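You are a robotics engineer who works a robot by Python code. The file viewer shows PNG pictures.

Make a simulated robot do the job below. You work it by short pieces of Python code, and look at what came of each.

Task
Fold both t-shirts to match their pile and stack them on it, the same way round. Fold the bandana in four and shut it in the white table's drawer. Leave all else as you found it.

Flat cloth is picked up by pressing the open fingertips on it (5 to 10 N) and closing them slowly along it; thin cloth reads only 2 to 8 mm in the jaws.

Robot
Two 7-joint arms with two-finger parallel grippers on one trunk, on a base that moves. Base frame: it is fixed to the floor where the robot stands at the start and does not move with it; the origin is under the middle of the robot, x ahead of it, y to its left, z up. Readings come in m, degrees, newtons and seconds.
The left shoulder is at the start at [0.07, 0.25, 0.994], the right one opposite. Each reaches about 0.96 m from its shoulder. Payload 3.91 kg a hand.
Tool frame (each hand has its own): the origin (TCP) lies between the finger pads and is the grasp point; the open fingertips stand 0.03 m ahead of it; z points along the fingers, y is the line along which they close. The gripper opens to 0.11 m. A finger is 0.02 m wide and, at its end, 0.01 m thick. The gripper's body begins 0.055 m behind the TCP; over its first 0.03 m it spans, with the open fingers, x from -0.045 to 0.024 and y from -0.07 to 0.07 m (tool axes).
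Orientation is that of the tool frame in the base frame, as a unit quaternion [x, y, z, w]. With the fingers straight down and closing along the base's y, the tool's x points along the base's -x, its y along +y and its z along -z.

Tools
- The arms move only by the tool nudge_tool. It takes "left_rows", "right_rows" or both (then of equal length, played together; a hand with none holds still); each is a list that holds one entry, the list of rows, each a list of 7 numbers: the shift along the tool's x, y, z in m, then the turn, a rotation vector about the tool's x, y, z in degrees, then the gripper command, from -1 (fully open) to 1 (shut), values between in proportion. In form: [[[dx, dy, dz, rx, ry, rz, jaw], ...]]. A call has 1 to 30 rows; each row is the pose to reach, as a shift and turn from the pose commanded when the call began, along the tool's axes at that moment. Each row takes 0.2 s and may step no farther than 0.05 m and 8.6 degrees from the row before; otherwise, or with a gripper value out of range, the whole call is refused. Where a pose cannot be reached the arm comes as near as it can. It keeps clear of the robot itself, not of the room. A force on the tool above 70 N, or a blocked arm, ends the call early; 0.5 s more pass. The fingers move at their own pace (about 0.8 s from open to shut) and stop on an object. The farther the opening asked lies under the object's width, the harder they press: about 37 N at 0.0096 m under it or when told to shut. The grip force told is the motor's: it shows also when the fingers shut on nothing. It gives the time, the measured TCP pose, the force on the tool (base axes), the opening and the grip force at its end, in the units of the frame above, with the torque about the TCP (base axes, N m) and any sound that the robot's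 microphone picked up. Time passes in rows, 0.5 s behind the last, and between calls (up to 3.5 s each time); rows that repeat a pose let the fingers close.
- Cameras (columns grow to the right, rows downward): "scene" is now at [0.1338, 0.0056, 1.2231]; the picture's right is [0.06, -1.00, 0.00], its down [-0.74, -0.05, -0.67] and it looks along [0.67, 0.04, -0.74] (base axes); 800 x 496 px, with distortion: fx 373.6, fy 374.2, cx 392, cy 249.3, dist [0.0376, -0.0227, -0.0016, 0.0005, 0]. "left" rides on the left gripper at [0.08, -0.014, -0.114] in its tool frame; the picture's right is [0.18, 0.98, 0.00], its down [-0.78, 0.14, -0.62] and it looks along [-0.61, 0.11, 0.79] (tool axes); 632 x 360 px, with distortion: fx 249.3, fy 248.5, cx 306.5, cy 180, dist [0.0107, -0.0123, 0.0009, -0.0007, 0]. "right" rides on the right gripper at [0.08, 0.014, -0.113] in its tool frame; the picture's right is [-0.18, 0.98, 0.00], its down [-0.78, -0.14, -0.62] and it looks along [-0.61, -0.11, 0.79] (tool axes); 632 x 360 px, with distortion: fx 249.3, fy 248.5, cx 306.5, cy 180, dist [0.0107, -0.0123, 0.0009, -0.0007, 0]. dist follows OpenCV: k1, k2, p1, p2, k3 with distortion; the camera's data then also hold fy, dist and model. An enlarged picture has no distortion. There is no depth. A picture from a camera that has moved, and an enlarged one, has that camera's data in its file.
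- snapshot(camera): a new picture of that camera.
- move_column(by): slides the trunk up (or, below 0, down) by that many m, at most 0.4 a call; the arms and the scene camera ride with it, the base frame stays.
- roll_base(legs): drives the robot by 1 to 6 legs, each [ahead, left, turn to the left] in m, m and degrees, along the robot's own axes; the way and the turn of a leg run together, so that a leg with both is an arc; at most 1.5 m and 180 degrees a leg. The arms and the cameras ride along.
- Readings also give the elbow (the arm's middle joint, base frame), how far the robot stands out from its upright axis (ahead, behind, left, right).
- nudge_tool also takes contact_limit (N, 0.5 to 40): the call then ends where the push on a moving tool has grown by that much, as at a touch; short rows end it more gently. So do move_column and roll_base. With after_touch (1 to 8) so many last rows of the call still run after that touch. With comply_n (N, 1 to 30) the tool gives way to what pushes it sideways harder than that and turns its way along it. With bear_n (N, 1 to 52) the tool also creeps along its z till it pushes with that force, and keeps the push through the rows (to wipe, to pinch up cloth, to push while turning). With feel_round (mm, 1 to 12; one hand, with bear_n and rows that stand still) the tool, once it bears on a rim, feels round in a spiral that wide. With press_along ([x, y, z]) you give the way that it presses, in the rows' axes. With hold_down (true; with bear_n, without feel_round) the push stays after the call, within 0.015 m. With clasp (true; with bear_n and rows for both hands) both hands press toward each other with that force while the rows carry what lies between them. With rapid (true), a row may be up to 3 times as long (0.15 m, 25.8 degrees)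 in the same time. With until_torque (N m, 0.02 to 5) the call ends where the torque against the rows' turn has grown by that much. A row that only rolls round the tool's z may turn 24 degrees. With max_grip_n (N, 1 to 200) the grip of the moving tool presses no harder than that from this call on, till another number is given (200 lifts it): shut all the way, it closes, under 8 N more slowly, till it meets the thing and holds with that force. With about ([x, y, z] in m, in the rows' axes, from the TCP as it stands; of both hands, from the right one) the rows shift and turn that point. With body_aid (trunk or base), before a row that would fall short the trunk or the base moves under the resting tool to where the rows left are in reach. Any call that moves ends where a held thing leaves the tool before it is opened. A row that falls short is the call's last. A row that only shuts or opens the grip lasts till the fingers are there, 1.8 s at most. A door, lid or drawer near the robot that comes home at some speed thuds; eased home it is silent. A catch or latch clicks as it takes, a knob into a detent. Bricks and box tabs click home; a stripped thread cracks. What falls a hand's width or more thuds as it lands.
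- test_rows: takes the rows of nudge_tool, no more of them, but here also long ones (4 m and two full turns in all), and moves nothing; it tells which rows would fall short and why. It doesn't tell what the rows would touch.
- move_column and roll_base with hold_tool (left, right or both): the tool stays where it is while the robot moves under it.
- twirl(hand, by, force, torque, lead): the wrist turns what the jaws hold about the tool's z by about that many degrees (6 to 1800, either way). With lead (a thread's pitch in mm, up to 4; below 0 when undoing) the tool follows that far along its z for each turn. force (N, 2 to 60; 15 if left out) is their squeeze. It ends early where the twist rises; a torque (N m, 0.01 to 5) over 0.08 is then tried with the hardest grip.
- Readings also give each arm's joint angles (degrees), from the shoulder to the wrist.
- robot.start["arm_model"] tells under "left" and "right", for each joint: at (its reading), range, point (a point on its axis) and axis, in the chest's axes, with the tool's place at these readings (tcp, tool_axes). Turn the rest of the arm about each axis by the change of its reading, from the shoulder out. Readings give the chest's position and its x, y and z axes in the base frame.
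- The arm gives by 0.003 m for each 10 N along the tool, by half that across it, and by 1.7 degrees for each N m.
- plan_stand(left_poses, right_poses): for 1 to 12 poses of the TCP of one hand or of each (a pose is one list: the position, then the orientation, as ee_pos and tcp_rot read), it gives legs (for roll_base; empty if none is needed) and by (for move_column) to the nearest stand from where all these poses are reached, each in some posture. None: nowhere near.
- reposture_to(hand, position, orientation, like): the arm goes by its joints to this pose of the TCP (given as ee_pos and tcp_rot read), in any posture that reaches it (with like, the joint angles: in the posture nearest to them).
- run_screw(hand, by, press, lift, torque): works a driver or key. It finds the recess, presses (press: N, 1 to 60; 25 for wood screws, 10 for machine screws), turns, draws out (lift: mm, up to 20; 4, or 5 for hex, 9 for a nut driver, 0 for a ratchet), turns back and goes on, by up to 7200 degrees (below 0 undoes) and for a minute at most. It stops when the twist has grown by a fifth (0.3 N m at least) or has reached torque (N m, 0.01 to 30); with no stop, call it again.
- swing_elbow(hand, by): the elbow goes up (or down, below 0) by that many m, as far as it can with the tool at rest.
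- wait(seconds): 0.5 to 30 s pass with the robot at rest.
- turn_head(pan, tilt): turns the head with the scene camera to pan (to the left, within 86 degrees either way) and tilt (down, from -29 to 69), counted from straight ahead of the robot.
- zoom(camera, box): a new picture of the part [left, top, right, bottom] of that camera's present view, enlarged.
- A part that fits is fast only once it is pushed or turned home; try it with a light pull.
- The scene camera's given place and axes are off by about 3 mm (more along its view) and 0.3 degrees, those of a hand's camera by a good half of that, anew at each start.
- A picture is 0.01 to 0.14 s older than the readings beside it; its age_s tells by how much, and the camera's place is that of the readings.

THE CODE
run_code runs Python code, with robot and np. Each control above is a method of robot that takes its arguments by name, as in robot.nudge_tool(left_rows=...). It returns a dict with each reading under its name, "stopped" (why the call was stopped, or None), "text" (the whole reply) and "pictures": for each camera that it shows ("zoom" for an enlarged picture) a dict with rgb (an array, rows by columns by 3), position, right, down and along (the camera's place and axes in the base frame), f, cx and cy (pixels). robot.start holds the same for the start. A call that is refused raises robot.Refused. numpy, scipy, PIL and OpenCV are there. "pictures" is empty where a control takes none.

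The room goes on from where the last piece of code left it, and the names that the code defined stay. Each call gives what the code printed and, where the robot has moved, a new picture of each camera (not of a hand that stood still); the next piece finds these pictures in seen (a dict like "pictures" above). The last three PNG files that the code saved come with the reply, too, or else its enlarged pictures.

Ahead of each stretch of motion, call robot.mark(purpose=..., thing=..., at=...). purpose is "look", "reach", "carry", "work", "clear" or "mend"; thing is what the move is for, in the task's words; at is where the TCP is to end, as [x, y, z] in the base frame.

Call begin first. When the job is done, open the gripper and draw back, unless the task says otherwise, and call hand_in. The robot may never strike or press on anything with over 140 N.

Request:
begin()

```text
The code runs in /workdir/runs/start0.
t: 0.0
left_ee_pos: [0.4818, 0.2679, 0.8477]
left_tcp_rot: [0.0, 1.0, 0.002, 0.002]
left_contact_force: [0.0, 0.0, 0.0]
left_moment: [0.0, 0.0, 0.0]
left_opening: 0.1102
left_gripper_force: 0.2
left_joint angles: [87.9, 59.2, -79.8, 121.9, 93.1, -97.7, 62.8]
left_elbow: [0.2921, 0.5841, 0.989]
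right_ee_pos: [0.6678, -0.1907, 0.9034]
right_tcp_rot: [0.003, 1.0, -0.002, 0.0]
right_contact_force: [0.0, 0.0, 0.0]
right_moment: [0.0, 0.0, 0.0]
right_opening: 0.1102
right_gripper_force: 0.0
right_joint angles: [99.4, 33.8, -89.4, 82.7, 96.7, -96.8, 49.5]
right_elbow: [0.4089, -0.4561, 1.0501]
trunk travel left (down, up): [-0.429, 0.511]
robot x, y, heading: [-0.002, 0.0028, 0.0]
stands out: [0.72, 0.29, 0.66, 0.53]
chest position: [0.0039, 0.0005, 0.9933]
chest axes: [[1.0, 0.0, -0.004], [0.0, 1.0, -0.0005], [0.004, 0.0005, 1.0]]
head pan, tilt: [3.6, 47.7]
at 0 s; pictures: scene, right, left
```

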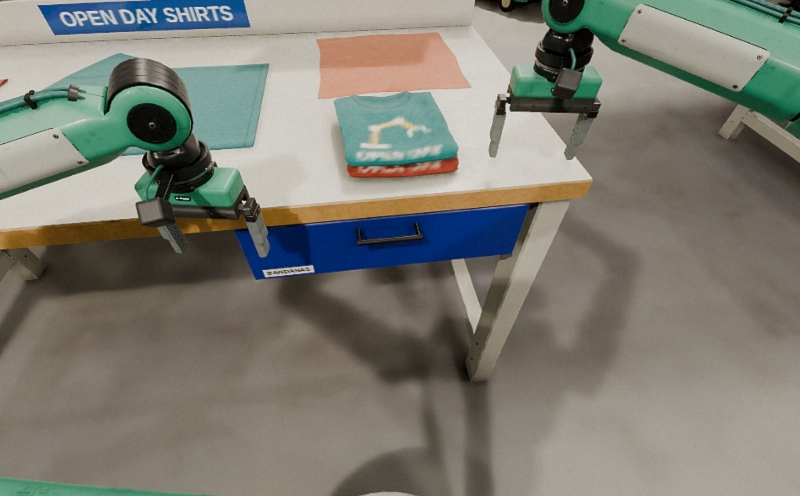

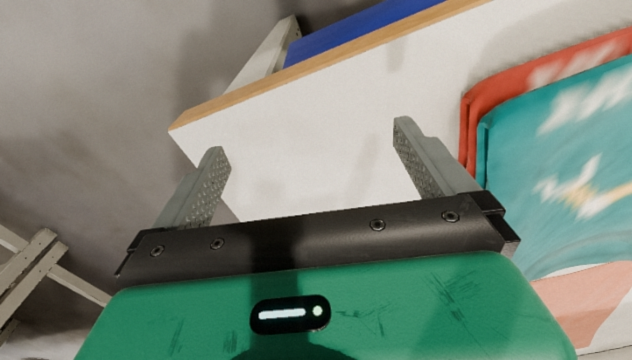

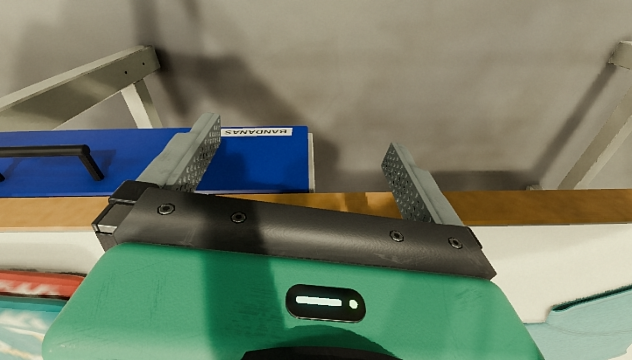

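```python
import pprint
s=robot.start
print(s.keys())
for k,v in s.items():
    if k not in('pictures','text'): print(k, v)
for k,p in s['pictures'].items():
    print(k,{a:(b if a!='rgb' else b.shape) for a,b in p.items()})
z=robot.zoom(camera='scene',box=[280,10,520,200])
print({a:(b if a!='rgb' else b.shape) for a,b in z['pictures']['zoom'].items()})
```

```text
dict_keys(['stopped', 'text', 't', 'left_ee_pos', 'left_tcp_rot', 'left_contact_force', 'left_moment', 'left_opening', 'left_gripper_force', 'left_joint angles', 'left_elbow', 'right_ee_pos', 'right_tcp_rot', 'right_contact_force', 'right_moment', 'right_opening', 'right_gripper_force', 'right_joint angles', 'right_elbow', 'trunk travel left (down, up)', 'robot x, y, heading', 'stands out', 'chest position', 'chest axes', 'head pan, tilt', 'pictures', 'arm_model'])
stopped None
t 0.0
left_ee_pos [0.4818, 0.2679, 0.8477]
left_tcp_rot [0.0, 1.0, 0.002, 0.002]
left_contact_force [0.0, 0.0, 0.0]
left_moment [0.0, 0.0, 0.0]
left_opening 0.1102
left_gripper_force 0.2
left_joint angles [87.9, 59.2, -79.8, 121.9, 93.1, -97.7, 62.8]
left_elbow [0.2921, 0.5841, 0.989]
right_ee_pos [0.6678, -0.1907, 0.9034]
right_tcp_rot [0.003, 1.0, -0.002, 0.0]
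right_contact_force [0.0, 0.0, 0.0]
right_moment [0.0, 0.0, 0.0]
right_opening 0.1102
right_gripper_force 0.0
right_joint angles [99.4, 33.8, -89.4, 82.7, 96.7, -96.8, 49.5]
right_elbow [0.4089, -0.4561, 1.0501]
trunk travel left (down, up) [-0.429, 0.511]
robot x, y, heading [-0.002, 0.0028, 0.0]
stands out [0.72, 0.29, 0.66, 0.53]
chest position [0.0039, 0.0005, 0.9933]
chest axes [[1.0, 0.0, -0.004], [0.0, 1.0, -0.0005], [0.004, 0.0005, 1.0]]
head pan, tilt [3.6, 47.7]
arm_model {'left': {'at': [87.93, 59.22, -79.79, 121.85, 93.09, -97.69, 62.76], 'range': [[-66.0, 170.0], [-23.0, 147.0], [-147.0, 147.0], [2.0, 144.0], [-164.0, 164.0], [-115.0, 115.0], [-172.0, 172.0]], 'point': [[0.066, 0.1739, 0.0007], [0.066, 0.2495, 0.0007], [0.1274, 0.3526, -0.0012], [0.2876, 0.5831, -0.0027], [0.3589, 0.488, 0.0147], [0.4728, 0.2663, 0.0488], [0.4734, 0.2665, -0.0062]], 'axis': [[0.0, -1.0, -0.0005], [0.032, -0.0005, 0.9995], [-0.5114, -0.8592, 0.016], [0.1206, -0.0902, -0.9886], [-0.4528, 0.8813, -0.1356], [-0.8886, -0.4584, -0.0121], [-0.0117, -0.0038, 0.9999]], 'slides': [False, False, False, False, False, False, False], 'tcp': [0.475, 0.2671, -0.1412], 'tool_axes': [[-0.9999, -0.0009, -0.0117], [-0.0009, 1.0, 0.0038], [0.0117, 0.0038, -0.9999]]}, 'right': {'at': [99.43, 33.79, -89.4, 82.65, 96.75, -96.76, 49.55], 'range': [[-66.0, 170.0], [-23.0, 147.0], [-147.0, 147.0], [2.0, 144.0], [-164.0, 164.0], [-115.0, 115.0], [-172.0, 172.0]], 'point': [[0.066, -0.1749, 0.0005], [0.066, -0.2505, 0.0005], [0.1643, -0.3172, 0.0172], [0.4047, -0.4563, 0.0583], [0.4961, -0.3803, 0.0751], [0.6588, -0.1909, 0.1055], [0.6593, -0.191, 0.0505]], 'axis': [[0.0, -1.0, -0.0005], [0.1679, 0.0005, -0.9858], [0.8193, -0.5562, 0.1392], [-0.1736, -0.0092, 0.9848], [0.6467, 0.7531, 0.121], [0.758, -0.6522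, 0.0082], [0.0084, -0.0029, -1.0]], 'slides': [False, False, False, False, False, False, False], 'tcp': [0.6604, -0.1914, -0.0845], 'tool_axes': [[-1.0, 0.0046, -0.0084], [0.0046, 1.0, -0.0028], [0.0084, -0.0029, -1.0]]}}
scene {'position': array([0.1338, 0.0056, 1.2231]), 'right': array([ 6.28e-02, -9.98e-01,  2.00e-04]), 'down': array([-0.7408, -0.0468, -0.6701]), 'along': array([ 0.6688,  0.0419, -0.7422]), 'f': 373.6, 'cx': 392.0, 'cy': 249.3, 'fy': 374.2, 'dist': array([ 0.0376, -0.0227, -0.0016,  0.0005,  0.    ]), 'model': 'radial', 'age_s': 0.021, 'rgb': (496, 800, 3)}
right {'position': array([ 0.5877, -0.1751,  1.0156]), 'right': array([ 0.1824,  0.9833, -0.0056]), 'down': array([ 0.7754, -0.1403,  0.6156]), 'along': array([ 0.6045, -0.1166, -0.7881]), 'f': 249.3, 'cx': 306.5, 'cy': 180.0, 'fy': 248.5, 'dist': array([ 0.0107, -0.0123,  0.0009, -0.0007,  0.    ]), 'model': 'radial', 'age_s': 0.039, 'rgb': (360, 632, 3)}
left {'position': array([0.4025, 0.2535, 0.9604]), 'right': array([-0.1795,  0.9837,  0.001 ]), 'down': array([0.7739, 0.1407, 0.6175]), 'along': array([ 0.6073,  0.1116, -0.7866]), 'f': 249.3, 'cx': 306.5, 'cy': 180.0, 'fy': 248.5, 'dist': array([ 0.0107, -0.0123,  0.0009, -0.0007,  0.    ]), 'model': 'radial', 'age_s': 0.034, 'rgb': (360, 632, 3)}
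{'position': array([0.1338, 0.0056, 1.2231]), 'right': array([ 6.28e-02, -9.98e-01,  2.00e-04]), 'down': array([-0.7408, -0.0468, -0.6701]), 'along': array([ 0.6688,  0.0419, -0.7422]), 'f': 999.2, 'cx': 378.9, 'cy': 629.8, 'age_s': 0.021, 'rgb': (499, 800, 3)}
at 0 s; pictures: 002_zoom.png
```

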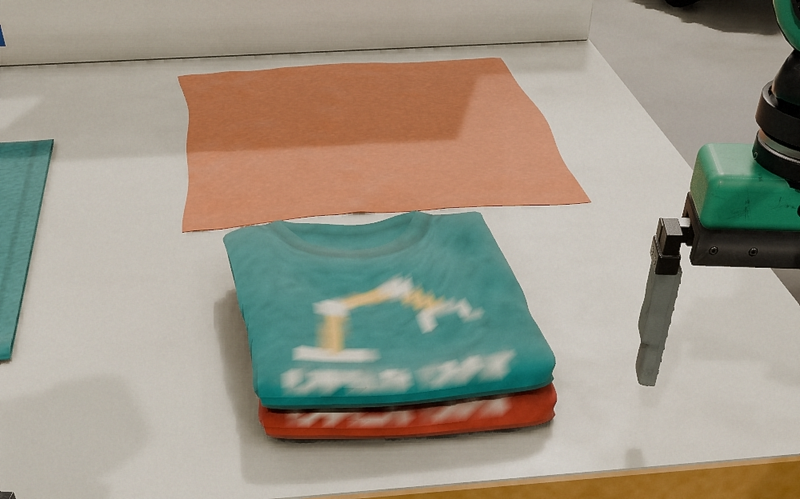

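```python
robot.mark(purpose="look", thing="t-shirts on the white table", at=[0.4818,0.2679,0.8477])
r=robot.turn_head(pan=40,tilt=35)
print(r['text'])
```

```text
t: 1.4
left_ee_pos: [0.4818, 0.2683, 0.8478]
left_tcp_rot: [-0.001, 1.0, 0.001, 0.001]
left_contact_force: [0.1, -0.1, -0.1]
left_moment: [0.01, 0.01, 0.0]
left_opening: 0.1102
left_gripper_force: 0.1
left_joint angles: [87.9, 59.3, -79.8, 121.8, 93.2, -97.7, 62.7]
left_elbow: [0.2909, 0.5841, 0.9891]
right_ee_pos: [0.6678, -0.1903, 0.9035]
right_tcp_rot: [0.003, 1.0, -0.002, 0.0]
right_contact_force: [-0.1, 0.1, 0.1]
right_moment: [-0.01, -0.01, 0.0]
right_opening: 0.1102
right_gripper_force: 0.1
right_joint angles: [99.4, 33.7, -89.4, 82.6, 96.8, -96.8, 49.6]
right_elbow: [0.4092, -0.4551, 1.0499]
trunk travel left (down, up): [-0.429, 0.511]
robot x, y, heading: [-0.002, 0.0028, 0.0]
stands out: [0.72, 0.29, 0.66, 0.53]
chest position: [0.0039, 0.0005, 0.9933]
chest axes: [[1.0, 0.0, -0.004], [0.0, 1.0, -0.0005], [0.004, 0.0005, 1.0]]
head pan, tilt: [40.0, 34.9]
at 1 s; pictures: scene
```

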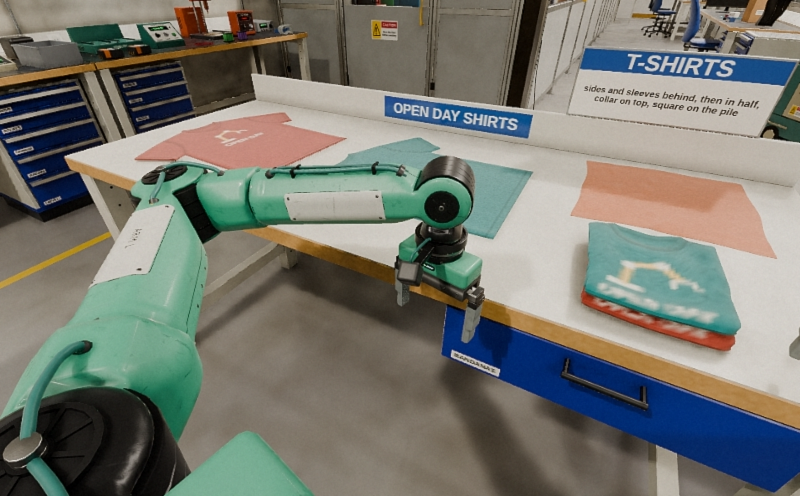

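```python
from PIL import Image
def keep(name,p):
    import pickle; pickle.dump(p,open(name+'.pkl','wb'))
P={}
P['s0']=robot.start['pictures']['scene']; P['s1']=seen['scene']
for i,b in enumerate([[550,30,800,170],[110,80,370,200],[320,110,560,250]]):
    z=robot.zoom(camera='scene',box=b); P['z1_%d'%i]=z['pictures']['zoom']
print({a:(b if a!='rgb' else b.shape) for a,b in P['s1'].items()})
```

```text
{'position': array([0.1225, 0.0573, 1.2418]), 'right': array([ 0.6426, -0.7662, -0.0022]), 'down': array([-0.4418, -0.3682, -0.8181]), 'along': array([ 0.626 ,  0.5267, -0.5751]), 'f': 373.6, 'cx': 392.0, 'cy': 249.3, 'fy': 374.2, 'dist': array([ 0.0376, -0.0227, -0.0016,  0.0005,  0.    ]), 'model': 'radial', 'age_s': 0.036, 'rgb': (496, 800, 3)}
at 1 s; pictures: 005_zoom.png, 006_zoom.png, 007_zoom.png
```

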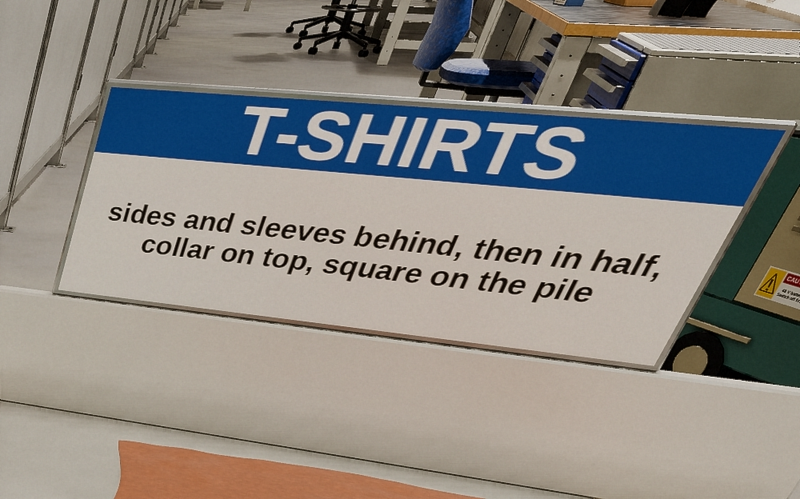

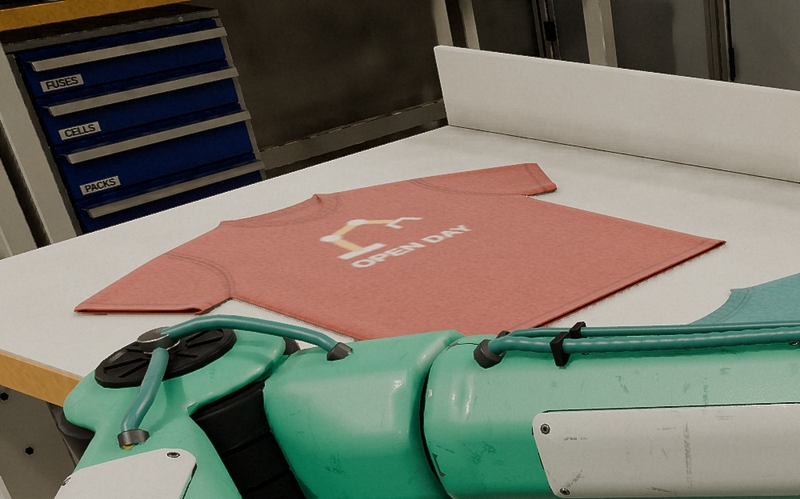

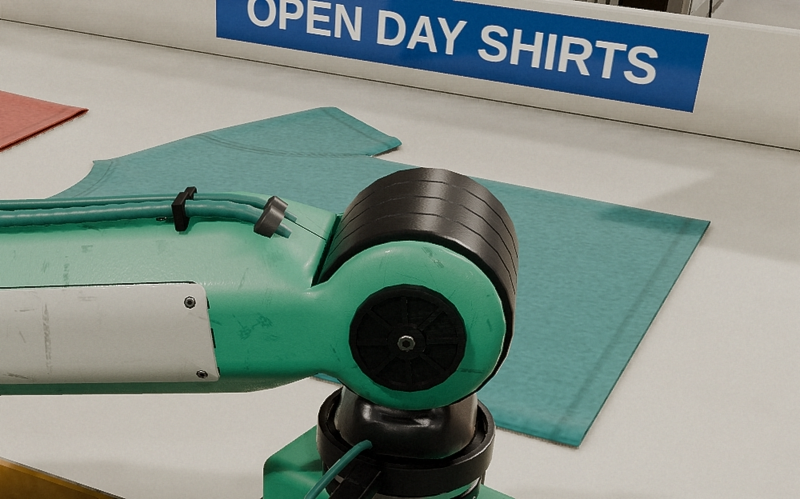

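```python
import cv2
from scipy.spatial.transform import Rotation as Rot
def Kd(p):
    K=np.array([[p['f'],0,p['cx']],[0,p.get('fy',p['f']),p['cy']],[0,0,1.]])
    return K,np.array(p.get('dist',np.zeros(5)),float)
def Rc(p): return np.array([p['right'],p['down'],p['along']],float)
def ray(p,uv):
    K,d=Kd(p); n=cv2.undistortPoints(np.array([[uv]],float),K,d)[0,0]
    v=Rc(p).T@np.array([n[0],n[1],1]); return np.array(p['position'],float),v/np.linalg.norm(v)
def onz(p,uv,z):
    o,v=ray(p,uv); return o+v*(z-o[2])/v[2]
def proj(p,X):
    K,d=Kd(p); X=np.atleast_2d(np.array(X,float)); c=(X-p['position'])@Rc(p).T
    uv=cv2.projectPoints(c,np.zeros(3),np.zeros(3),K,d)[0][:,0]
    uv[c[:,2]<=0.01]=-1e4
    r=np.hypot(c[:,0],c[:,1])/np.maximum(c[:,2],1e-6); uv[r>1.7]=-1e4
    return uv
def tri(*obs):
    A=np.zeros((3,3));b=np.zeros(3);rs=[]
    for p,uv in obs:
        o,v=ray(p,uv);M=np.eye(3)-np.outer(v,v);A+=M;b+=M@o;rs.append((o,M))
    X=np.linalg.solve(A,b);return X,[round(float(np.linalg.norm(M@(X-o))),4) for o,M in rs]
def ortho(p,z,xr,yr,res=0.001,grid=0.05,name=None,pts=None):
    # top view: up = +x, left = +y
    xs=np.arange(xr[1],xr[0],-res); ys=np.arange(yr[1],yr[0],-res)
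    X,Y=np.meshgrid(xs,ys,indexing='ij')
    uv=proj(p,np.c_[X.ravel(),Y.ravel(),np.full(X.size,z)]).reshape(len(xs),len(ys),2).astype(np.float32)
    im=cv2.remap(np.ascontiguousarray(p['rgb']),uv[...,0],uv[...,1],cv2.INTER_CUBIC)
    raw=im.copy()
    if grid:
        ov=im.copy()
        for x in np.arange(np.ceil(xr[0]/grid)*grid,xr[1],grid):
            r=int(round((xr[1]-x)/res)); cv2.line(ov,(0,r),(len(ys),r),(0,0,0),1)
        for y in np.arange(np.ceil(yr[0]/grid)*grid,yr[1],grid):
            c=int(round((yr[1]-y)/res)); cv2.line(ov,(c,0),(c,len(xs)),(0,0,0),1)
        im=cv2.addWeighted(ov,0.25,im,0.75,0)
        for x in np.arange(np.ceil(xr[0]/grid)*grid,xr[1],grid):
            r=int(round((xr[1]-x)/res)); cv2.putText(im,'%.2f'%x,(2,r-2),cv2.FONT_HERSHEY_SIMPLEX,0.38,(0,0,255),1)
        for y in np.arange(np.ceil(yr[0]/grid)*grid,yr[1],grid):
            c=int(round((yr[1]-y)/res)); cv2.putText(im,'%.2f'%y,(c+1,11),cv2.FONT_HERSHEY_SIMPLEX,0.38,(0,0,255),1)
    if pts is not None:
        for q in pts: cv2.circle(im,(int(round((yr[1]-q[1])/res)),int(round((xr[1]-q[0])/res))),3,(255,0,255),-1)
    if name: Image.fromarray(im).save(name+'.png')
    return raw
P['r0']=robot.start['pictures']['right'];P['l0']=robot.start['pictures']['left']
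print(tri((P['s0'],(591.5,180.5)),(P['r0'],(168,129))))
print('label',tri((P['s0'],(263,270)),(P['l0'],(293,135)),(P['s1'],(452,350))))
print('drawer LL',tri((P['s0'],(256,280)),(P['l0'],(307,126)),(P['s1'],(441,354))))
print('handle L',tri((P['s0'],(358,243)),(P['s1'],(562,375)),(P['l0'],(88,149))))
print('band NL',tri((P['s0'],(318,98.5)),(P['s1'],(571,215))))
```

```text
(array([ 0.65408393, -0.29384203,  0.83875942]), [0.0033, 0.0033])
label (array([0.54021489, 0.26373101, 0.69959307]), [0.0013, 0.0009, 0.0022])
drawer LL (array([0.53475659, 0.28072225, 0.67851803]), [0.0018, 0.0026, 0.0036])
handle L (array([0.54674267, 0.08845923, 0.77433244]), [0.0017, 0.0014, 0.0005])
band NL (array([0.9203626 , 0.21805226, 0.83033237]), [0.0009, 0.0009])
at 1 s; pictures: none, as the robot has not moved
```

```python
ZT=0.835
ortho(P['s1'],ZT,(0.3,1.4),(-0.4,2.1),res=0.002,grid=0.1,name='o1')
ortho(P['s0'],ZT,(0.3,1.4),(-0.4,1.1),res=0.0015,grid=0.1,name='o0');
```

```text
at 1 s; pictures: o1.png, o0.png
```

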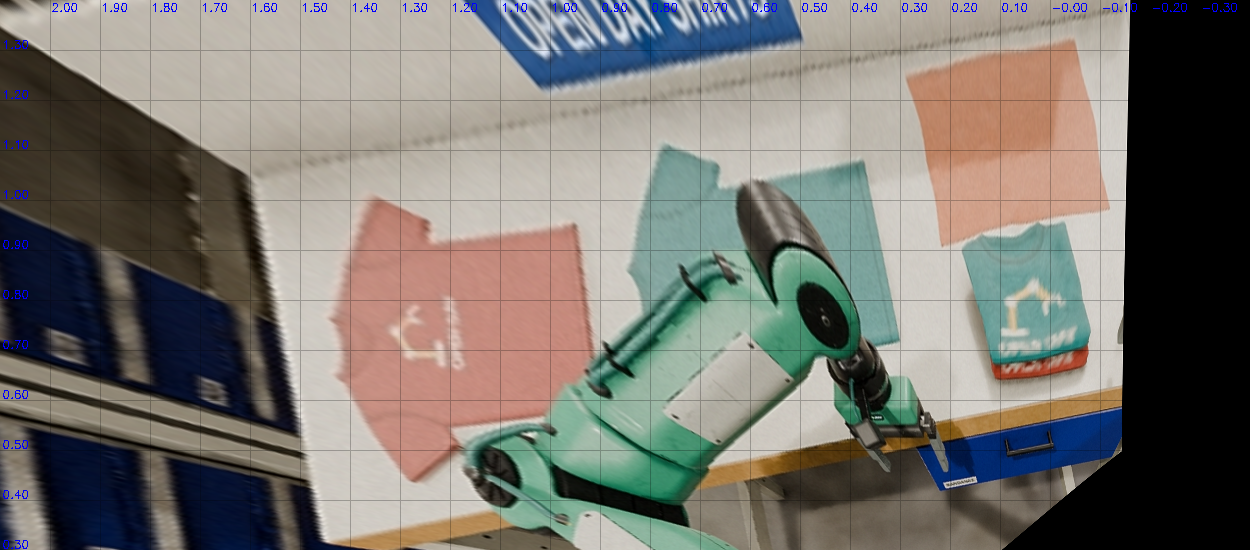

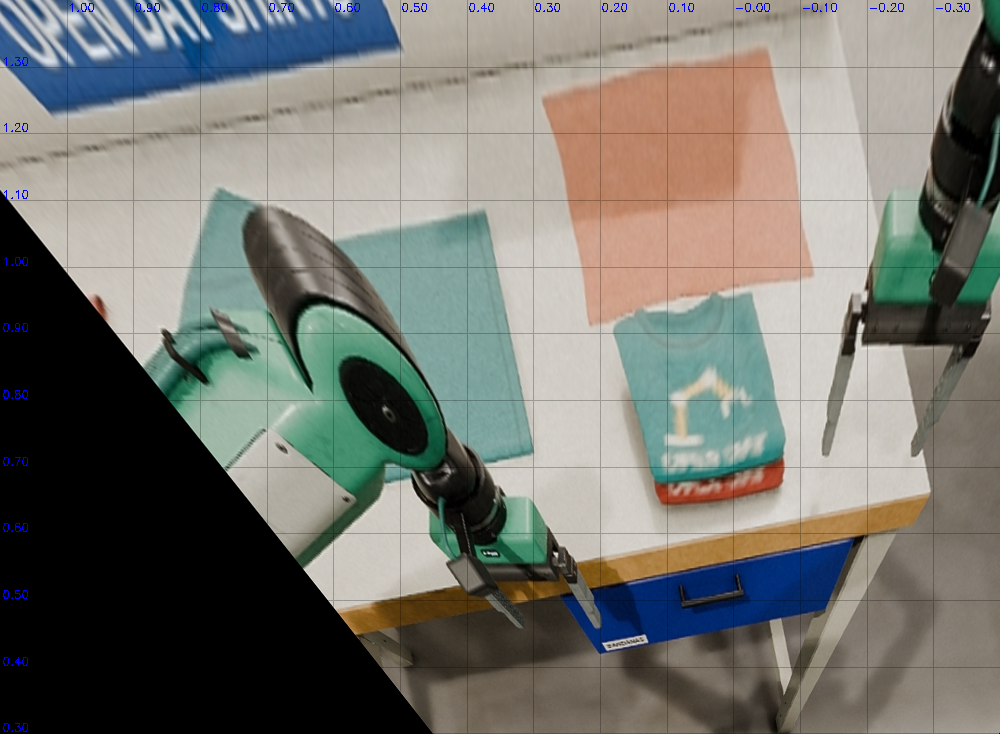

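```python
robot.mark(purpose="reach", thing="teal t-shirt", at=[0.4818,0.2683,1.1478])
r=robot.move_column(by=0.30)
print(r['text'])
P['s2']=robot.snapshot(camera='scene')['pictures']['scene']
r=robot.turn_head(pan=0,tilt=66)
LAST=r
```

```text
t: 5.8
left_ee_pos: [0.4828, 0.2676, 1.1467]
left_tcp_rot: [-0.001, 1.0, 0.001, 0.001]
left_contact_force: [0.0, -0.1, 0.1]
left_moment: [0.01, 0.0, -0.01]
left_opening: 0.1102
left_gripper_force: 0.0
left_joint angles: [87.9, 59.2, -79.8, 121.9, 93.1, -97.6, 62.8]
left_elbow: [0.2922, 0.5839, 1.2889]
right_ee_pos: [0.6684, -0.1907, 1.2031]
right_tcp_rot: [0.003, 1.0, -0.002, -0.001]
right_contact_force: [-0.1, 0.0, 0.2]
right_moment: [0.01, -0.02, 0.0]
right_opening: 0.1102
right_gripper_force: 0.1
right_joint angles: [99.5, 33.8, -89.6, 82.7, 96.9, -96.8, 49.6]
right_elbow: [0.409, -0.4561, 1.35]
trunk travel left (down, up): [-0.729, 0.211]
robot x, y, heading: [-0.002, 0.0028, 0.0]
stands out: [0.72, 0.29, 0.66, 0.53]
chest position: [0.0054, 0.0008, 1.2932]
chest axes: [[1.0, 0.0, -0.0042], [0.0, 1.0, -0.0005], [0.0042, 0.0005, 1.0]]
head pan, tilt: [40.0, 34.9]
at 7 s; pictures: scene, right, left
```

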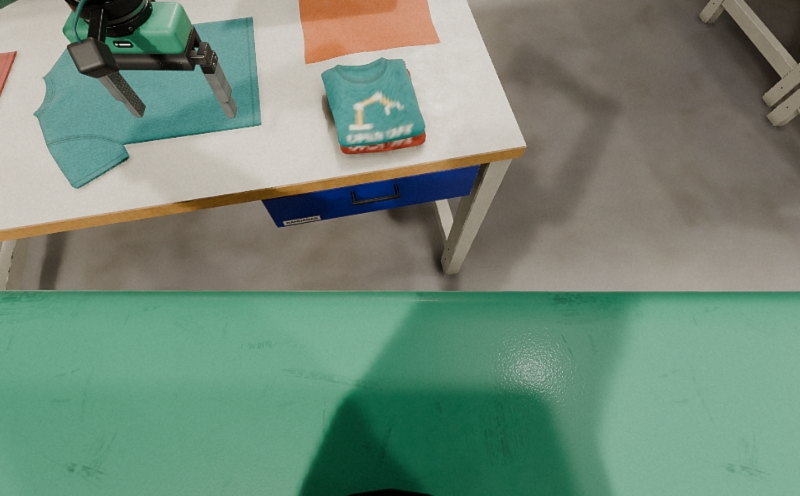

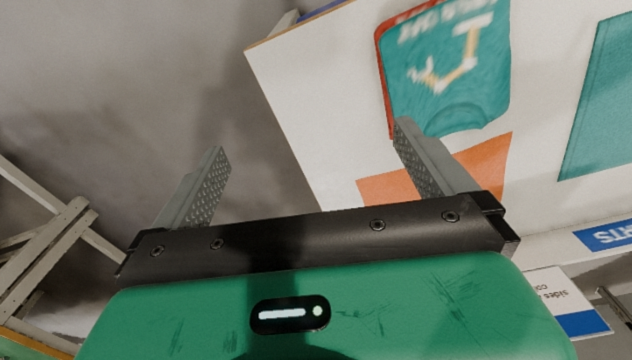

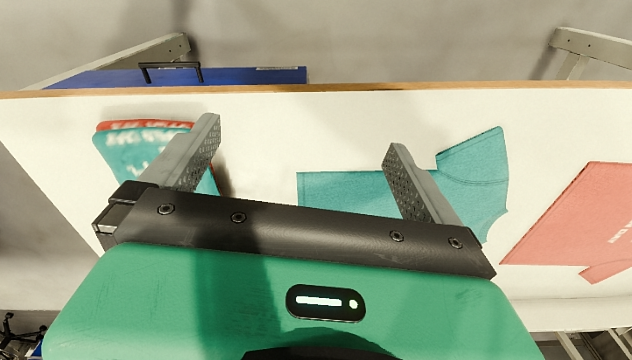

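```python
P['s3']=seen['scene'];P['r3']=seen['right'];P['l3']=seen['left']
print({a:(b if a!='rgb' else b.shape) for a,b in P['s3'].items()})
Image.fromarray(P['s2']['rgb']).save('s2.png')
P['z3a']=robot.zoom(camera='scene',box=[300,40,450,170])['pictures']['zoom']
Image.fromarray(P['z3a']['rgb']).save('z3a.png')
P['z3b']=robot.zoom(camera='scene',box=[20,60,170,200])['pictures']['zoom']
Image.fromarray(P['z3b']['rgb']).save('z3b.png')
print('corner',tri((P['s0'],(591.5,180.5)),(P['s3'],(526,146.5)),(P['r3'],(244,49))))
print('hem near',tri((P['s0'],(253,147)),(P['s3'],(260.5,125)),(P['l3'],(297,172))))
print('band NL',tri((P['s0'],(318,98.5)),(P['s1'],(571,215)),(P['s3'],(305,63))))
print('band NR',tri((P['s0'],(471,87)),(P['s1'],(777,258)),(P['s3'],(439.5,42))))
```

```text
{'position': array([1.1560e-01, 8.0000e-04, 1.5006e+00]), 'right': array([ 9.e-04, -1.e+00,  5.e-04]), 'down': array([-0.9147, -0.0011, -0.4041]), 'along': array([ 4.041e-01, -1.000e-04, -9.147e-01]), 'f': 373.6, 'cx': 392.0, 'cy': 249.3, 'fy': 374.2, 'dist': array([ 0.0376, -0.0227, -0.0016,  0.0005,  0.    ]), 'model': 'radial', 'age_s': 0.034, 'rgb': (496, 800, 3)}
corner (array([ 0.65429857, -0.29475543,  0.83681805]), [0.0033, 0.0022, 0.0055])
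hem near (array([0.70386118, 0.29078781, 0.84694673]), [0.0013, 0.002, 0.0015])
band NL (array([0.90816671, 0.21518047, 0.83645776]), [0.001, 0.0009, 0.0001])
band NR (array([ 0.98009952, -0.11859681,  0.83799547]), [0.0006, 0.0006, 0.0001])
at 7 s; pictures: s2.png, z3a.png, z3b.png
```

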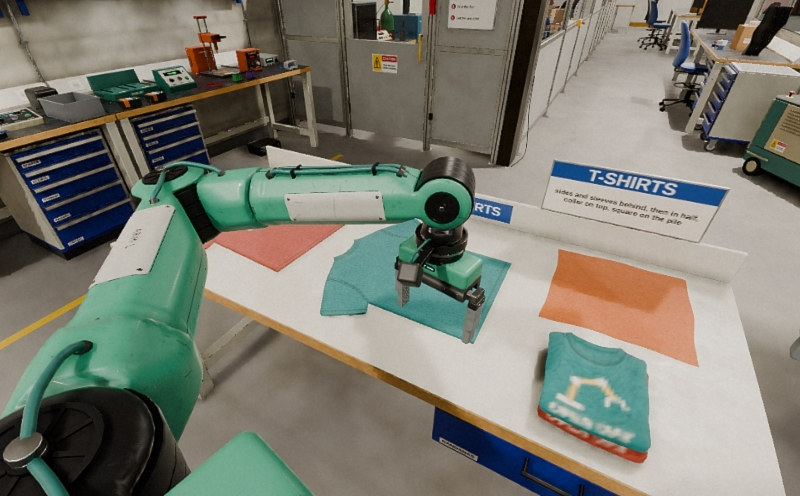

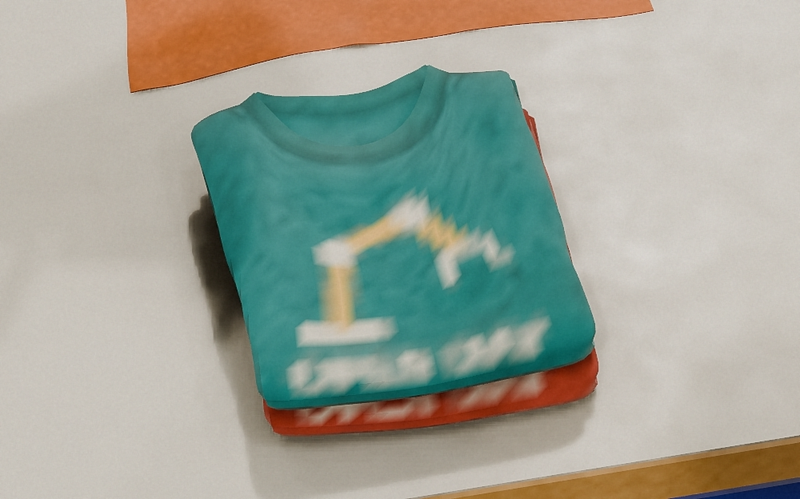

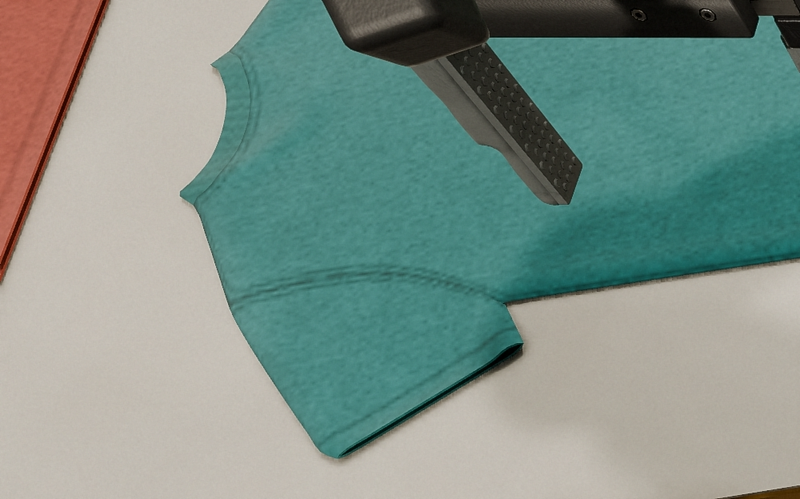

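```python
ZT=0.835
a=onz(P['s3'],(526,146.5),ZT); b=onz(P['s3'],(0,230.5),ZT); c=onz(P['s1'],(65,157),ZT)
print(a,b,c,np.degrees(np.arctan2(-(b-a)[0],(b-a)[1])),np.degrees(np.arctan2(-(c-a)[0],(c-a)[1])))
TH=np.radians(11.2); C0=np.array([0.657,-0.296,0.])
def setT(th,c0):
    global TH,C0,RT
    TH=th;C0=np.array(c0,float);RT=Rot.from_euler('z',TH).as_matrix()
setT(TH,C0)
def W(q): return np.array(q,float)@RT.T+C0
def T(x): return (np.array(x,float)-C0)@RT
def camT(p):
    q=dict(p); q['position']=T(p['position'])
    for k in('right','down','along'): q[k]=np.array(p[k])@RT
    return q
def top(p,z,ur,vr,res=0.001,grid=0.05,name='top',pts=None): return ortho(camT(p),z,ur,vr,res,grid,name,pts)
top(P['s3'],ZT+0.005,(-0.05,0.8),(-0.05,1.3),0.00125,name='t3')
top(P['s2'],ZT+0.005,(-0.05,0.8),(-0.05,1.3),0.00125,name='t2')
z0=dict(P['s0']); 
import pickle,os
print(os.listdir('.'))
zp0={'position':P['s0']['position'],'right':P['s0']['right'],'down':P['s0']['down'],'along':P['s0']['along'],'f':999.2,'cx':378.9,'cy':629.8}
for n,u0,u3 in [('collarL',(268,222),(256,93)),('collarR',(417,211),(428,65)),('farL',(224,238),(192,130)),('farR',(481,213),(508,72)),('logo base L',(293,353),(297,333)),('joint',(331,308),(333,253)),('nearL',(256,397),(260,398)),('nearR',(554,368),(595,345))]:
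    X,e=tri((zp0,u0),(P['z3a'],u3)); print(n,T(X).round(3),e)
```

```text
[ 0.65623199 -0.29338398  0.835     ] [0.44768059 0.77048653 0.835     ] [0.31600139 1.44001942 0.835     ] 11.091095701773222 11.104786326614056
['now.json', '.link', '.new', '.mark', 'o0.png', 'z3a.png', 't3.png', '.shown', 's2.png', 'o1.png', 't2.png', 'printed.txt', 'pics', 'z3b.png']
collarL [0.288 0.379 0.868] [0.0039, 0.0039]
collarR [0.292 0.268 0.867] [0.0004, 0.0004]
farL [0.262 0.417 0.87 ] [0.0, 0.0]
farR [0.269 0.223 0.873] [0.0005, 0.0005]
logo base L [0.091 0.379 0.878] [0.0001, 0.0001]
joint [0.147 0.35  0.874] [0.0005, 0.0005]
nearL [0.056 0.404 0.872] [0.0004, 0.0004]
nearR [0.05  0.223 0.88 ] [0.0006, 0.0006]
at 7 s; pictures: t3.png, t2.png
```

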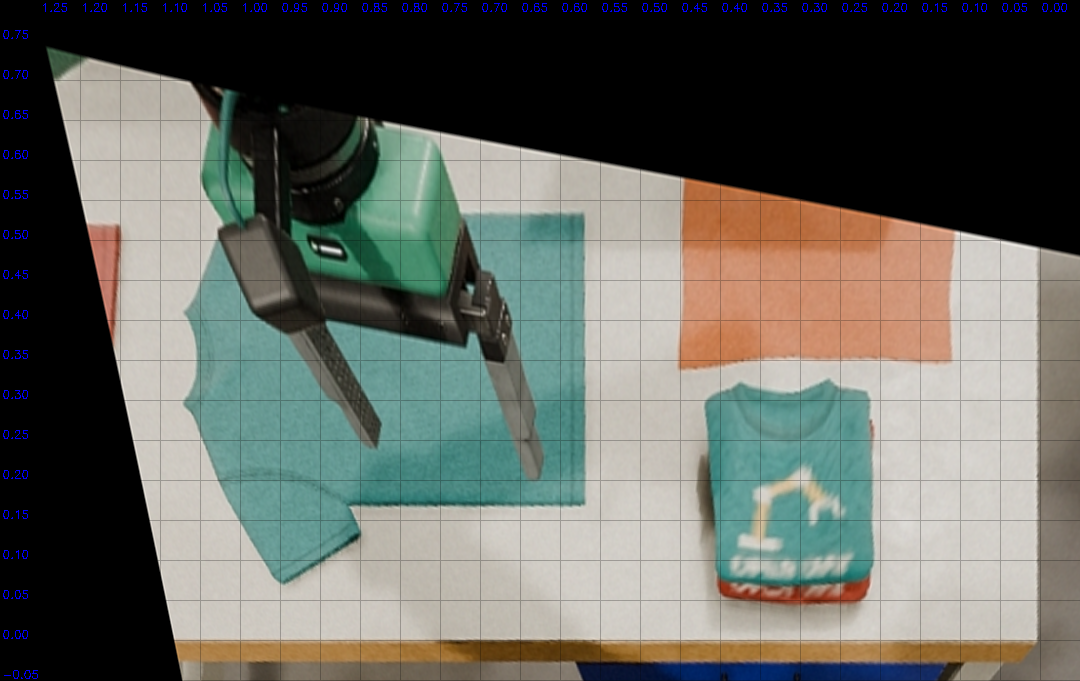

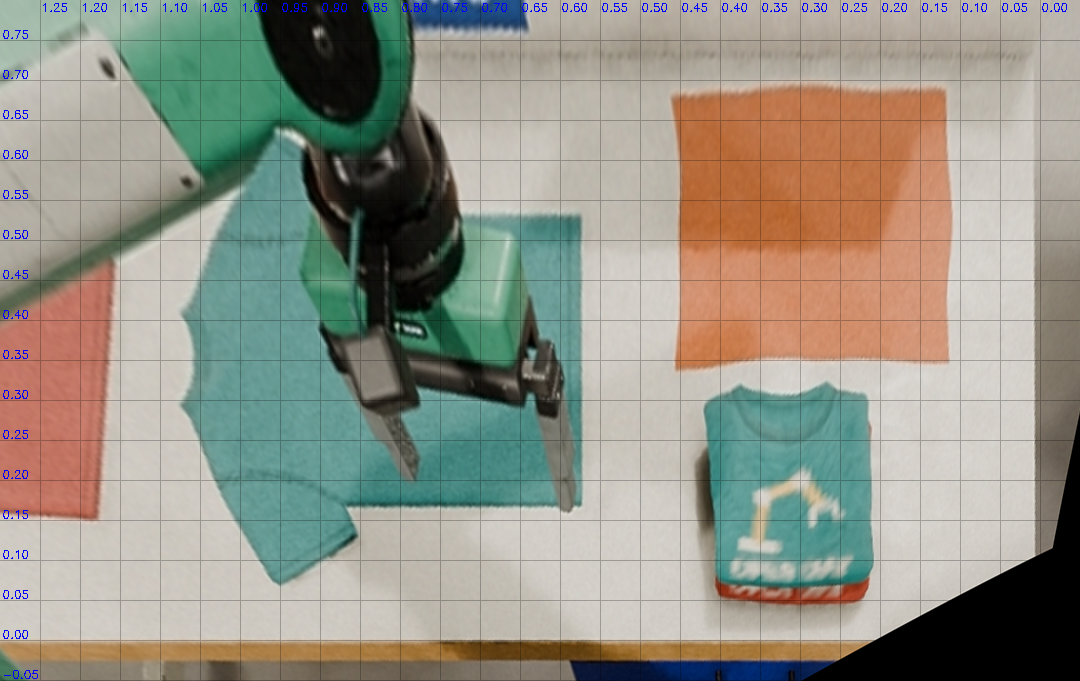

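```python
setT(np.radians(11.1),[0.657,-0.295,0])
from scipy.spatial.transform import Slerp
from scipy.interpolate import PchipInterpolator, CubicSpline
RD=Rot.from_quat([0,1,0,0])
def ori(yaw=0,tilt=0,tdir=0):
    """table frame. yaw about z (0: closing along v, camera toward robot); then fingers lean by tilt toward direction tdir (deg from +u)"""
    a=np.radians(tdir); ax=np.array([np.sin(a),-np.cos(a),0])
    return Rot.from_rotvec(ax*np.radians(tilt))*Rot.from_euler('z',yaw,degrees=True)*RD
def RW(R): return Rot.from_matrix(RT)*R
def RTt(R): return Rot.from_matrix(RT.T)*R
def jaw(o): return float(np.clip(1-2*o/0.11,-1,1))
ST=dict(LAST); JAW={'left':-1.,'right':-1.}
def upd(r):
    global LAST
    LAST=r
    for k,v in r.items():
        if k!='pictures': ST[k]=v
    return r
def meas(h): return T(ST[h+'_ee_pos']),RTt(Rot.from_quat(ST[h+'_tcp_rot']))
def cmd(h):
    p,R=meas(h); F=np.array(ST[h+'_contact_force'])@RT
    if np.linalg.norm(F)>2.5:
        f=R.inv().apply(F); p=p-R.apply(f*np.array([0.00015,0.00015,0.0003]))
    return p,R
def tip(h):
    p,R=meas(h); return p+R.apply([0,0,0.03])
def tcp_of(tp,R): return np.array(tp,float)-R.apply([0,0,0.03])
def rows_of(h,poses):
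    p0,R0=cmd(h); out=[]
    for p,R,j in poses:
        out.append([*map(float,R0.inv().apply(np.array(p)-p0)),*map(float,(R0.inv()*R).as_rotvec(degrees=True)),float(j)])
    return out
def show():
    for h in('left','right'):
        p,R=meas(h)
        print(h,'tip',tip(h).round(4),'z',R.apply([0,0,1]).round(2),'y',R.apply([0,1,0]).round(2),'F',(np.array(ST[h+'_contact_force'])@RT).round(1),'open',ST[h+'_opening'],'grip',ST[h+'_gripper_force'],'q',ST[h+'_joint angles'],'elb',T(ST[h+'_elbow']).round(2))
    b=ST['robot x, y, heading']; print('t',ST['t'],'stopped',ST['stopped'],'base',T([b[0],b[1],0])[:2].round(3),round(b[2]-np.degrees(TH),1),'chest z',ST['chest position'][2])
    for l in LAST['text'].split('\n'):
        if l.split(':')[0] not in ST and not l.startswith('at '): print('  >',l)
def play(left=None,right=None,**kw):
    n=len(left or right); k=int(np.ceil(n/30)); m=int(np.ceil(n/k))
    for i in range(0,n,m):
        a={}
        if left: a['left_rows']=[rows_of('left',left[i:i+m])]
        if right: a['right_rows']=[rows_of('right',right[i:i+m])]
        r=upd(robot.nudge_tool(**a,**kw))
        if left: JAW['left']=left[i:i+m][-1][2]
        if right: JAW['right']=right[i:i+m][-1][2]
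        if r['stopped']: print('STOPPED',r['stopped']); break
    return r
def test(left=None,right=None):
    a={}
    def sub(L):
        if len(L)<=30: return L
        return [L[int(round(i))] for i in np.linspace(0,len(L)-1,30)]
    if left: a['left_rows']=[rows_of('left',sub(left))]
    if right: a['right_rows']=[rows_of('right',sub(right))]
    r=robot.test_rows(**a); print(r['text']); return r
def curve(h,wps,start=None):
    """wps: list of (fingertip pos, Rot or None, jaw or None). returns function s in 0..1 and its cost in rows"""
    if start is None:
        p,R=cmd(h); start=(p+R.apply([0,0,0.03]),R,JAW[h])
    L=[start]
    for p,R,j in wps: L.append((np.array(p,float) if p is not None else L[-1][0],R if R is not None else L[-1][1],j if j is not None else L[-1][2]))
    d=[max(np.linalg.norm(b[0]-a[0]),(a[1].inv()*b[1]).magnitude()*0.2,1e-3) for a,b in zip(L,L[1:])]
    s=np.r_[0,np.cumsum(d)]; s/=s[-1]
    fp=PchipInterpolator(s,np.array([l[0] for l in L])); fr=Slerp(s,Rot.concatenate([l[1] for l in L])); js=[l[2] for l in L]
    def f(t):
        t=float(np.clip(t,0,1)); R=fr(t); return (tcp_of(fp(t),R),R,float(np.interp(t,s,js)))
    return f
def ease(t,e=0.2):
    v=1/(1-e)
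    return v*t*t/(2*e) if t<e else (1-v*(1-t)**2/(2*e) if t>1-e else v*(t-e/2))
def sample(fs,step=0.04,astep=7.5,nmin=2,e=0.2):
    n=nmin
    while True:
        out=[[f(ease(i/n,e)) for i in range(n+1)] for f in fs]
        ok=all(np.linalg.norm(b[0]-a[0])<=step and np.degrees((a[1].inv()*b[1]).magnitude())<=astep for o in out for a,b in zip(o,o[1:]))
        if ok: return [o[1:] for o in out]
        n+=1
def plan(left=None,right=None,step=0.04,astep=7.5,nmin=2):
    hs=[h for h,w in(('left',left),('right',right)) if w is not None]
    fs=[(w if callable(w) else curve(h,w)) for h,w in(('left',left),('right',right)) if w is not None]
    return dict(zip(hs,sample(fs,step,astep,nmin)))
def mark(purpose,thing,tp): robot.mark(purpose=purpose,thing=thing,at=[float(x) for x in W(np.array(tp)+[0,0,0.03])])
def wpose(tp,R): return [*map(float,W(tcp_of(tp,R))),*map(float,RW(R).as_quat())]
def drive(u,v,hd,**kw):
    x,y,h=ST['robot x, y, heading']; g=W([u,v,0]); dh=hd+np.degrees(TH)-h
    d=Rot.from_euler('z',-h,degrees=True).apply([g[0]-x,g[1]-y,0])[:2]
    a=np.radians(dh)
    if abs(a)>1e-3:
        M=np.array([[np.sin(a),-(1-np.cos(a))],[1-np.cos(a),np.sin(a)]])/a; d=np.linalg.solve(M,d)
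    return upd(robot.roll_base(legs=[[float(d[0]),float(d[1]),float(dh)]],**kw))
show()
print(ori(-90).apply(np.eye(3)).round(2), ori(0,30,0).apply([0,0,1]))
r=robot.plan_stand(left_poses=[wpose([0.59,0.93,0.84],ori(-90)),wpose([0.11,0.93,0.84],ori(-90))],right_poses=[wpose([0.505,0.585,0.84],ori(90)),wpose([0.2,0.585,0.84],ori(90))])
print(r['text'])
```

```text
left tip [-0.0627  0.5864  1.1177] z [ 0.  0. -1.] y [0.19 0.98 0.  ] F [ 0.  -0.4 -0.2] open 0.1102 grip 0.2 q [87.9, 59.3, -79.8, 122.0, 93.2, -97.7, 62.8] elb [-0.19  0.93  1.29]
right tip [0.0307 0.1    1.1735] z [-0. -0. -1.] y [ 0.2   0.98 -0.  ] F [-0.2  0.  -0.1] open 0.1102 grip 0.1 q [99.6, 33.9, -89.5, 82.8, 96.9, -96.8, 49.6] elb [-0.28 -0.11  1.35]
t 7.3 stopped None base [-0.589  0.419] -11.1 chest z 1.2932
[[-0.  1.  0.]
 [ 1.  0.  0.]
 [ 0.  0. -1.]] [ 0.5        0.        -0.8660254]
legs: [[0.525, 0.375, 0.0]]
by: 0.1
at 7 s; pictures: scene
```

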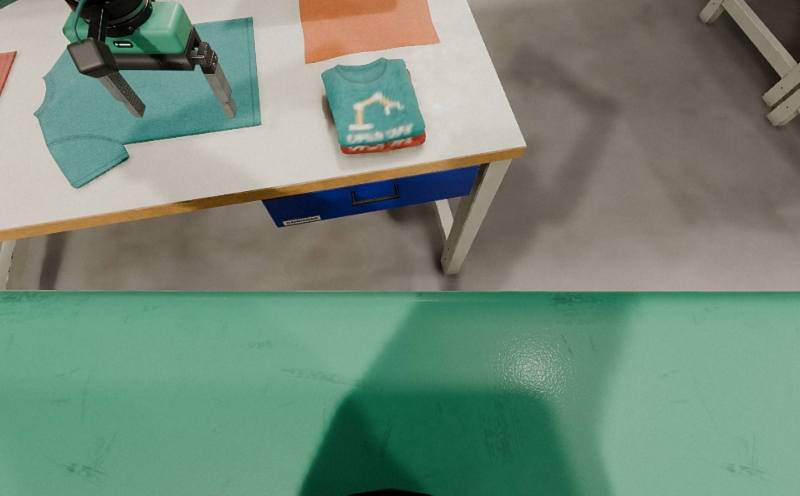

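```python
AM=robot.start['arm_model']
def fk(h,q):
    m=AM[h]; R=Rot.identity(); t=np.zeros(3); pts=[]
    for i in range(7):
        a=np.array(m['axis'][i]);a/=np.linalg.norm(a);p=np.array(m['point'][i]); pts.append(R.apply(p)+t)
        Ri=Rot.from_rotvec(a*np.radians(q[i]-m['at'][i])); t=R.apply(p-Ri.apply(p))+t; R=R*Ri
    return R.apply(m['tcp'])+t,R*Rot.from_matrix(np.array(m['tool_axes']).T),np.array(pts)
for h in('left','right'):
    p,R,pts=fk(h,ST[h+'_joint angles']); print(np.array(ST['chest axes']).T@p+ST['chest position'],ST[h+'_ee_pos'])
def probe(h,x,y,z,R):
    # base-frame fingertip position
    r=robot.test_rows(**{h+'_rows':[rows_of(h,[(T(tcp_of([x,y,z],R)),RTt(R),-1)])]}); return r['text']
for x in(0.70,0.74,0.77,0.80):
    print(x,probe('left',x,0.2,0.84,ori(-80)))
for x in(0.25,0.3):
    print(x,probe('left',x,0.12,0.84,ori(-80)))
```

```text
[0.4783915  0.26774079 1.1496394 ] [0.4825, 0.2683, 1.1477]
[ 0.66441927 -0.19129019  1.20715729] [0.6679, -0.1908, 1.2035]
0.7 every row is in reach
0.74 every row is in reach
0.77 every row is in reach
0.8 every row is in reach
0.25 every row is in reach
0.3 every row is in reach
at 7 s; pictures: scene
```

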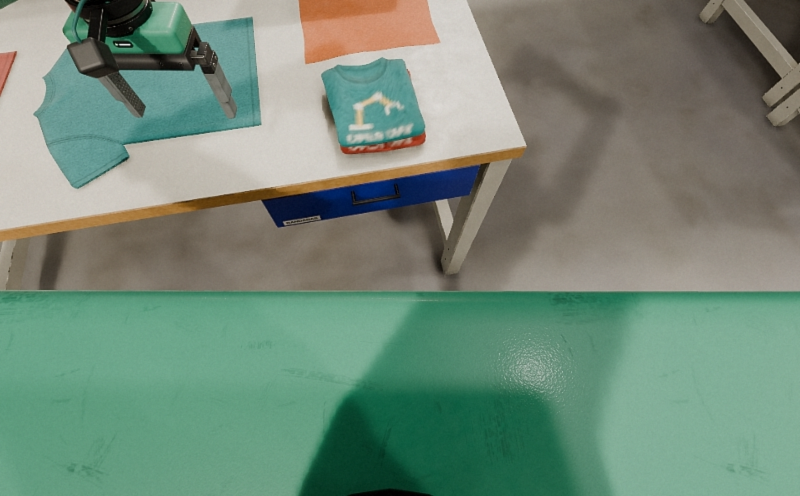

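```python
mark("reach","teal t-shirt",[0.31,0.97,1.118])
drive(-0.225,0.80,-11.1); show()
upd(robot.turn_head(pan=11,tilt=52))
```

```text
left tip [0.2988 0.9767 1.118 ] z [ 0.  0. -1.] y [0.19 0.98 0.  ] F [ 0.  -0.3  0.2] open 0.1102 grip 0.0 q [88.0, 59.3, -79.7, 122.0, 93.2, -97.7, 62.8] elb [0.17 1.32 1.29]
right tip [0.3928 0.4903 1.1735] z [-0. -0. -1.] y [ 0.2   0.98 -0.  ] F [ 0.   0.  -0.3] open 0.1102 grip 0.1 q [99.6, 33.9, -89.5, 82.8, 96.9, -96.8, 49.6] elb [0.09 0.28 1.35]
t 11.0 stopped None base [-0.225  0.808] -11.1 chest z 1.2931
at 12 s; pictures: scene, right, left
```

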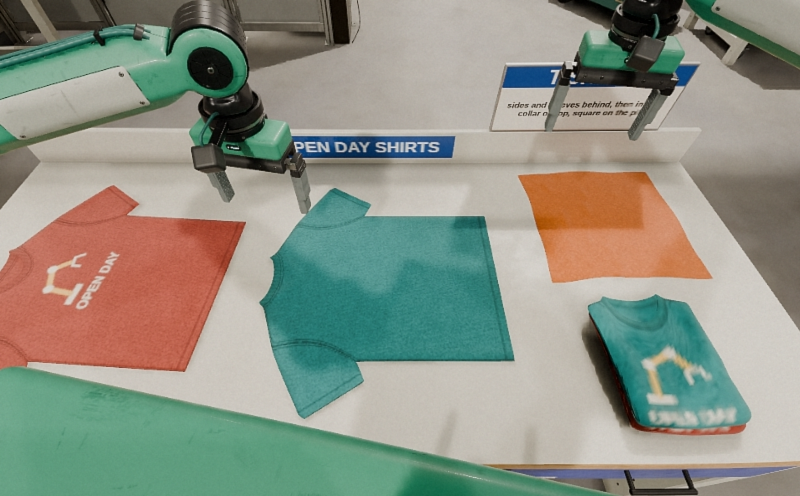

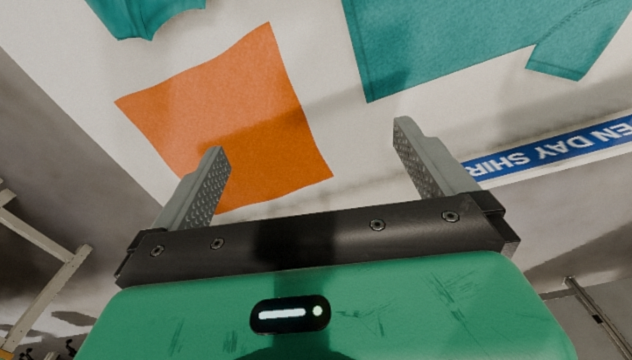

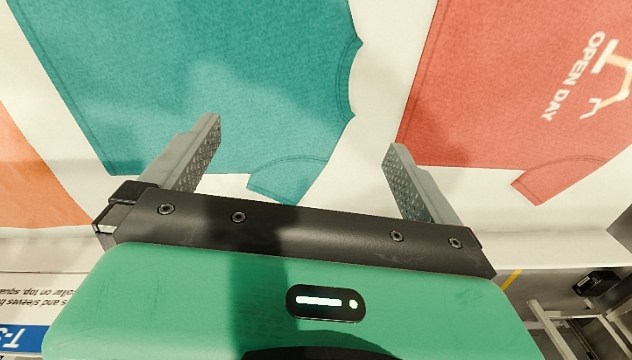

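```python
P['s4']=seen['scene'];P['r4']=seen['right'];P['l4']=seen['left']
def zoomT(ur,vr,z=None,cam='scene',base=None):
    z=z or ZT+0.006
    p=camT(base or robot.snapshot(camera=cam)['pictures'][cam])
    uv=proj(p,[[u,v,z] for u in ur for v in vr]); H,Wd=p['rgb'].shape[:2]
    b=[max(0,int(uv[:,0].min())),max(0,int(uv[:,1].min())),min(Wd,int(uv[:,0].max())+1),min(H,int(uv[:,1].max())+1)]
    return robot.zoom(camera=cam,box=b)['pictures']['zoom']
z=zoomT((0.02,0.68),(0.52,1.12)); P['z4']=z
top(z,ZT+0.006,(0.02,0.68),(0.52,1.12),0.00075,name='t4')
z=zoomT((0.0,0.36),(0.15,0.48),z=0.87); P['z4p']=z
top(z,0.873,(0.0,0.36),(0.15,0.48),0.0005,name='t4p')
top(P['r4'],ZT+0.006,(0.2,0.75),(0.1,1.12),0.001,name='t4r')
for n,o in [('far hem',[(P['s4'],(484.5,216)),(P['r4'],(366.5,102)),(P['l4'],(108,176))]),('band NL',[(P['s4'],(551.5,282)),(P['r4'],(269,22))]),('band FL',[(P['s4'],(518,175)),(P['r4'],(333,176))]),('band NR',[(P['s4'],(711.5,278)),(P['r4'],(114,102))])]:
    X,e=tri(*o); print(n,T(X).round(4),e)
```

```text
far hem [0.5245 0.565  0.846 ] [0.0058, 0.0047, 0.0025]
band NL [0.3396 0.449  0.836 ] [0.0051, 0.0051]
band FL [0.6883 0.4471 0.8265] [0.006, 0.006]
band NR [0.345  0.1171 0.8479] [0.0049, 0.0049]
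at 12 s; pictures: t4.png, t4p.png, t4r.png
```

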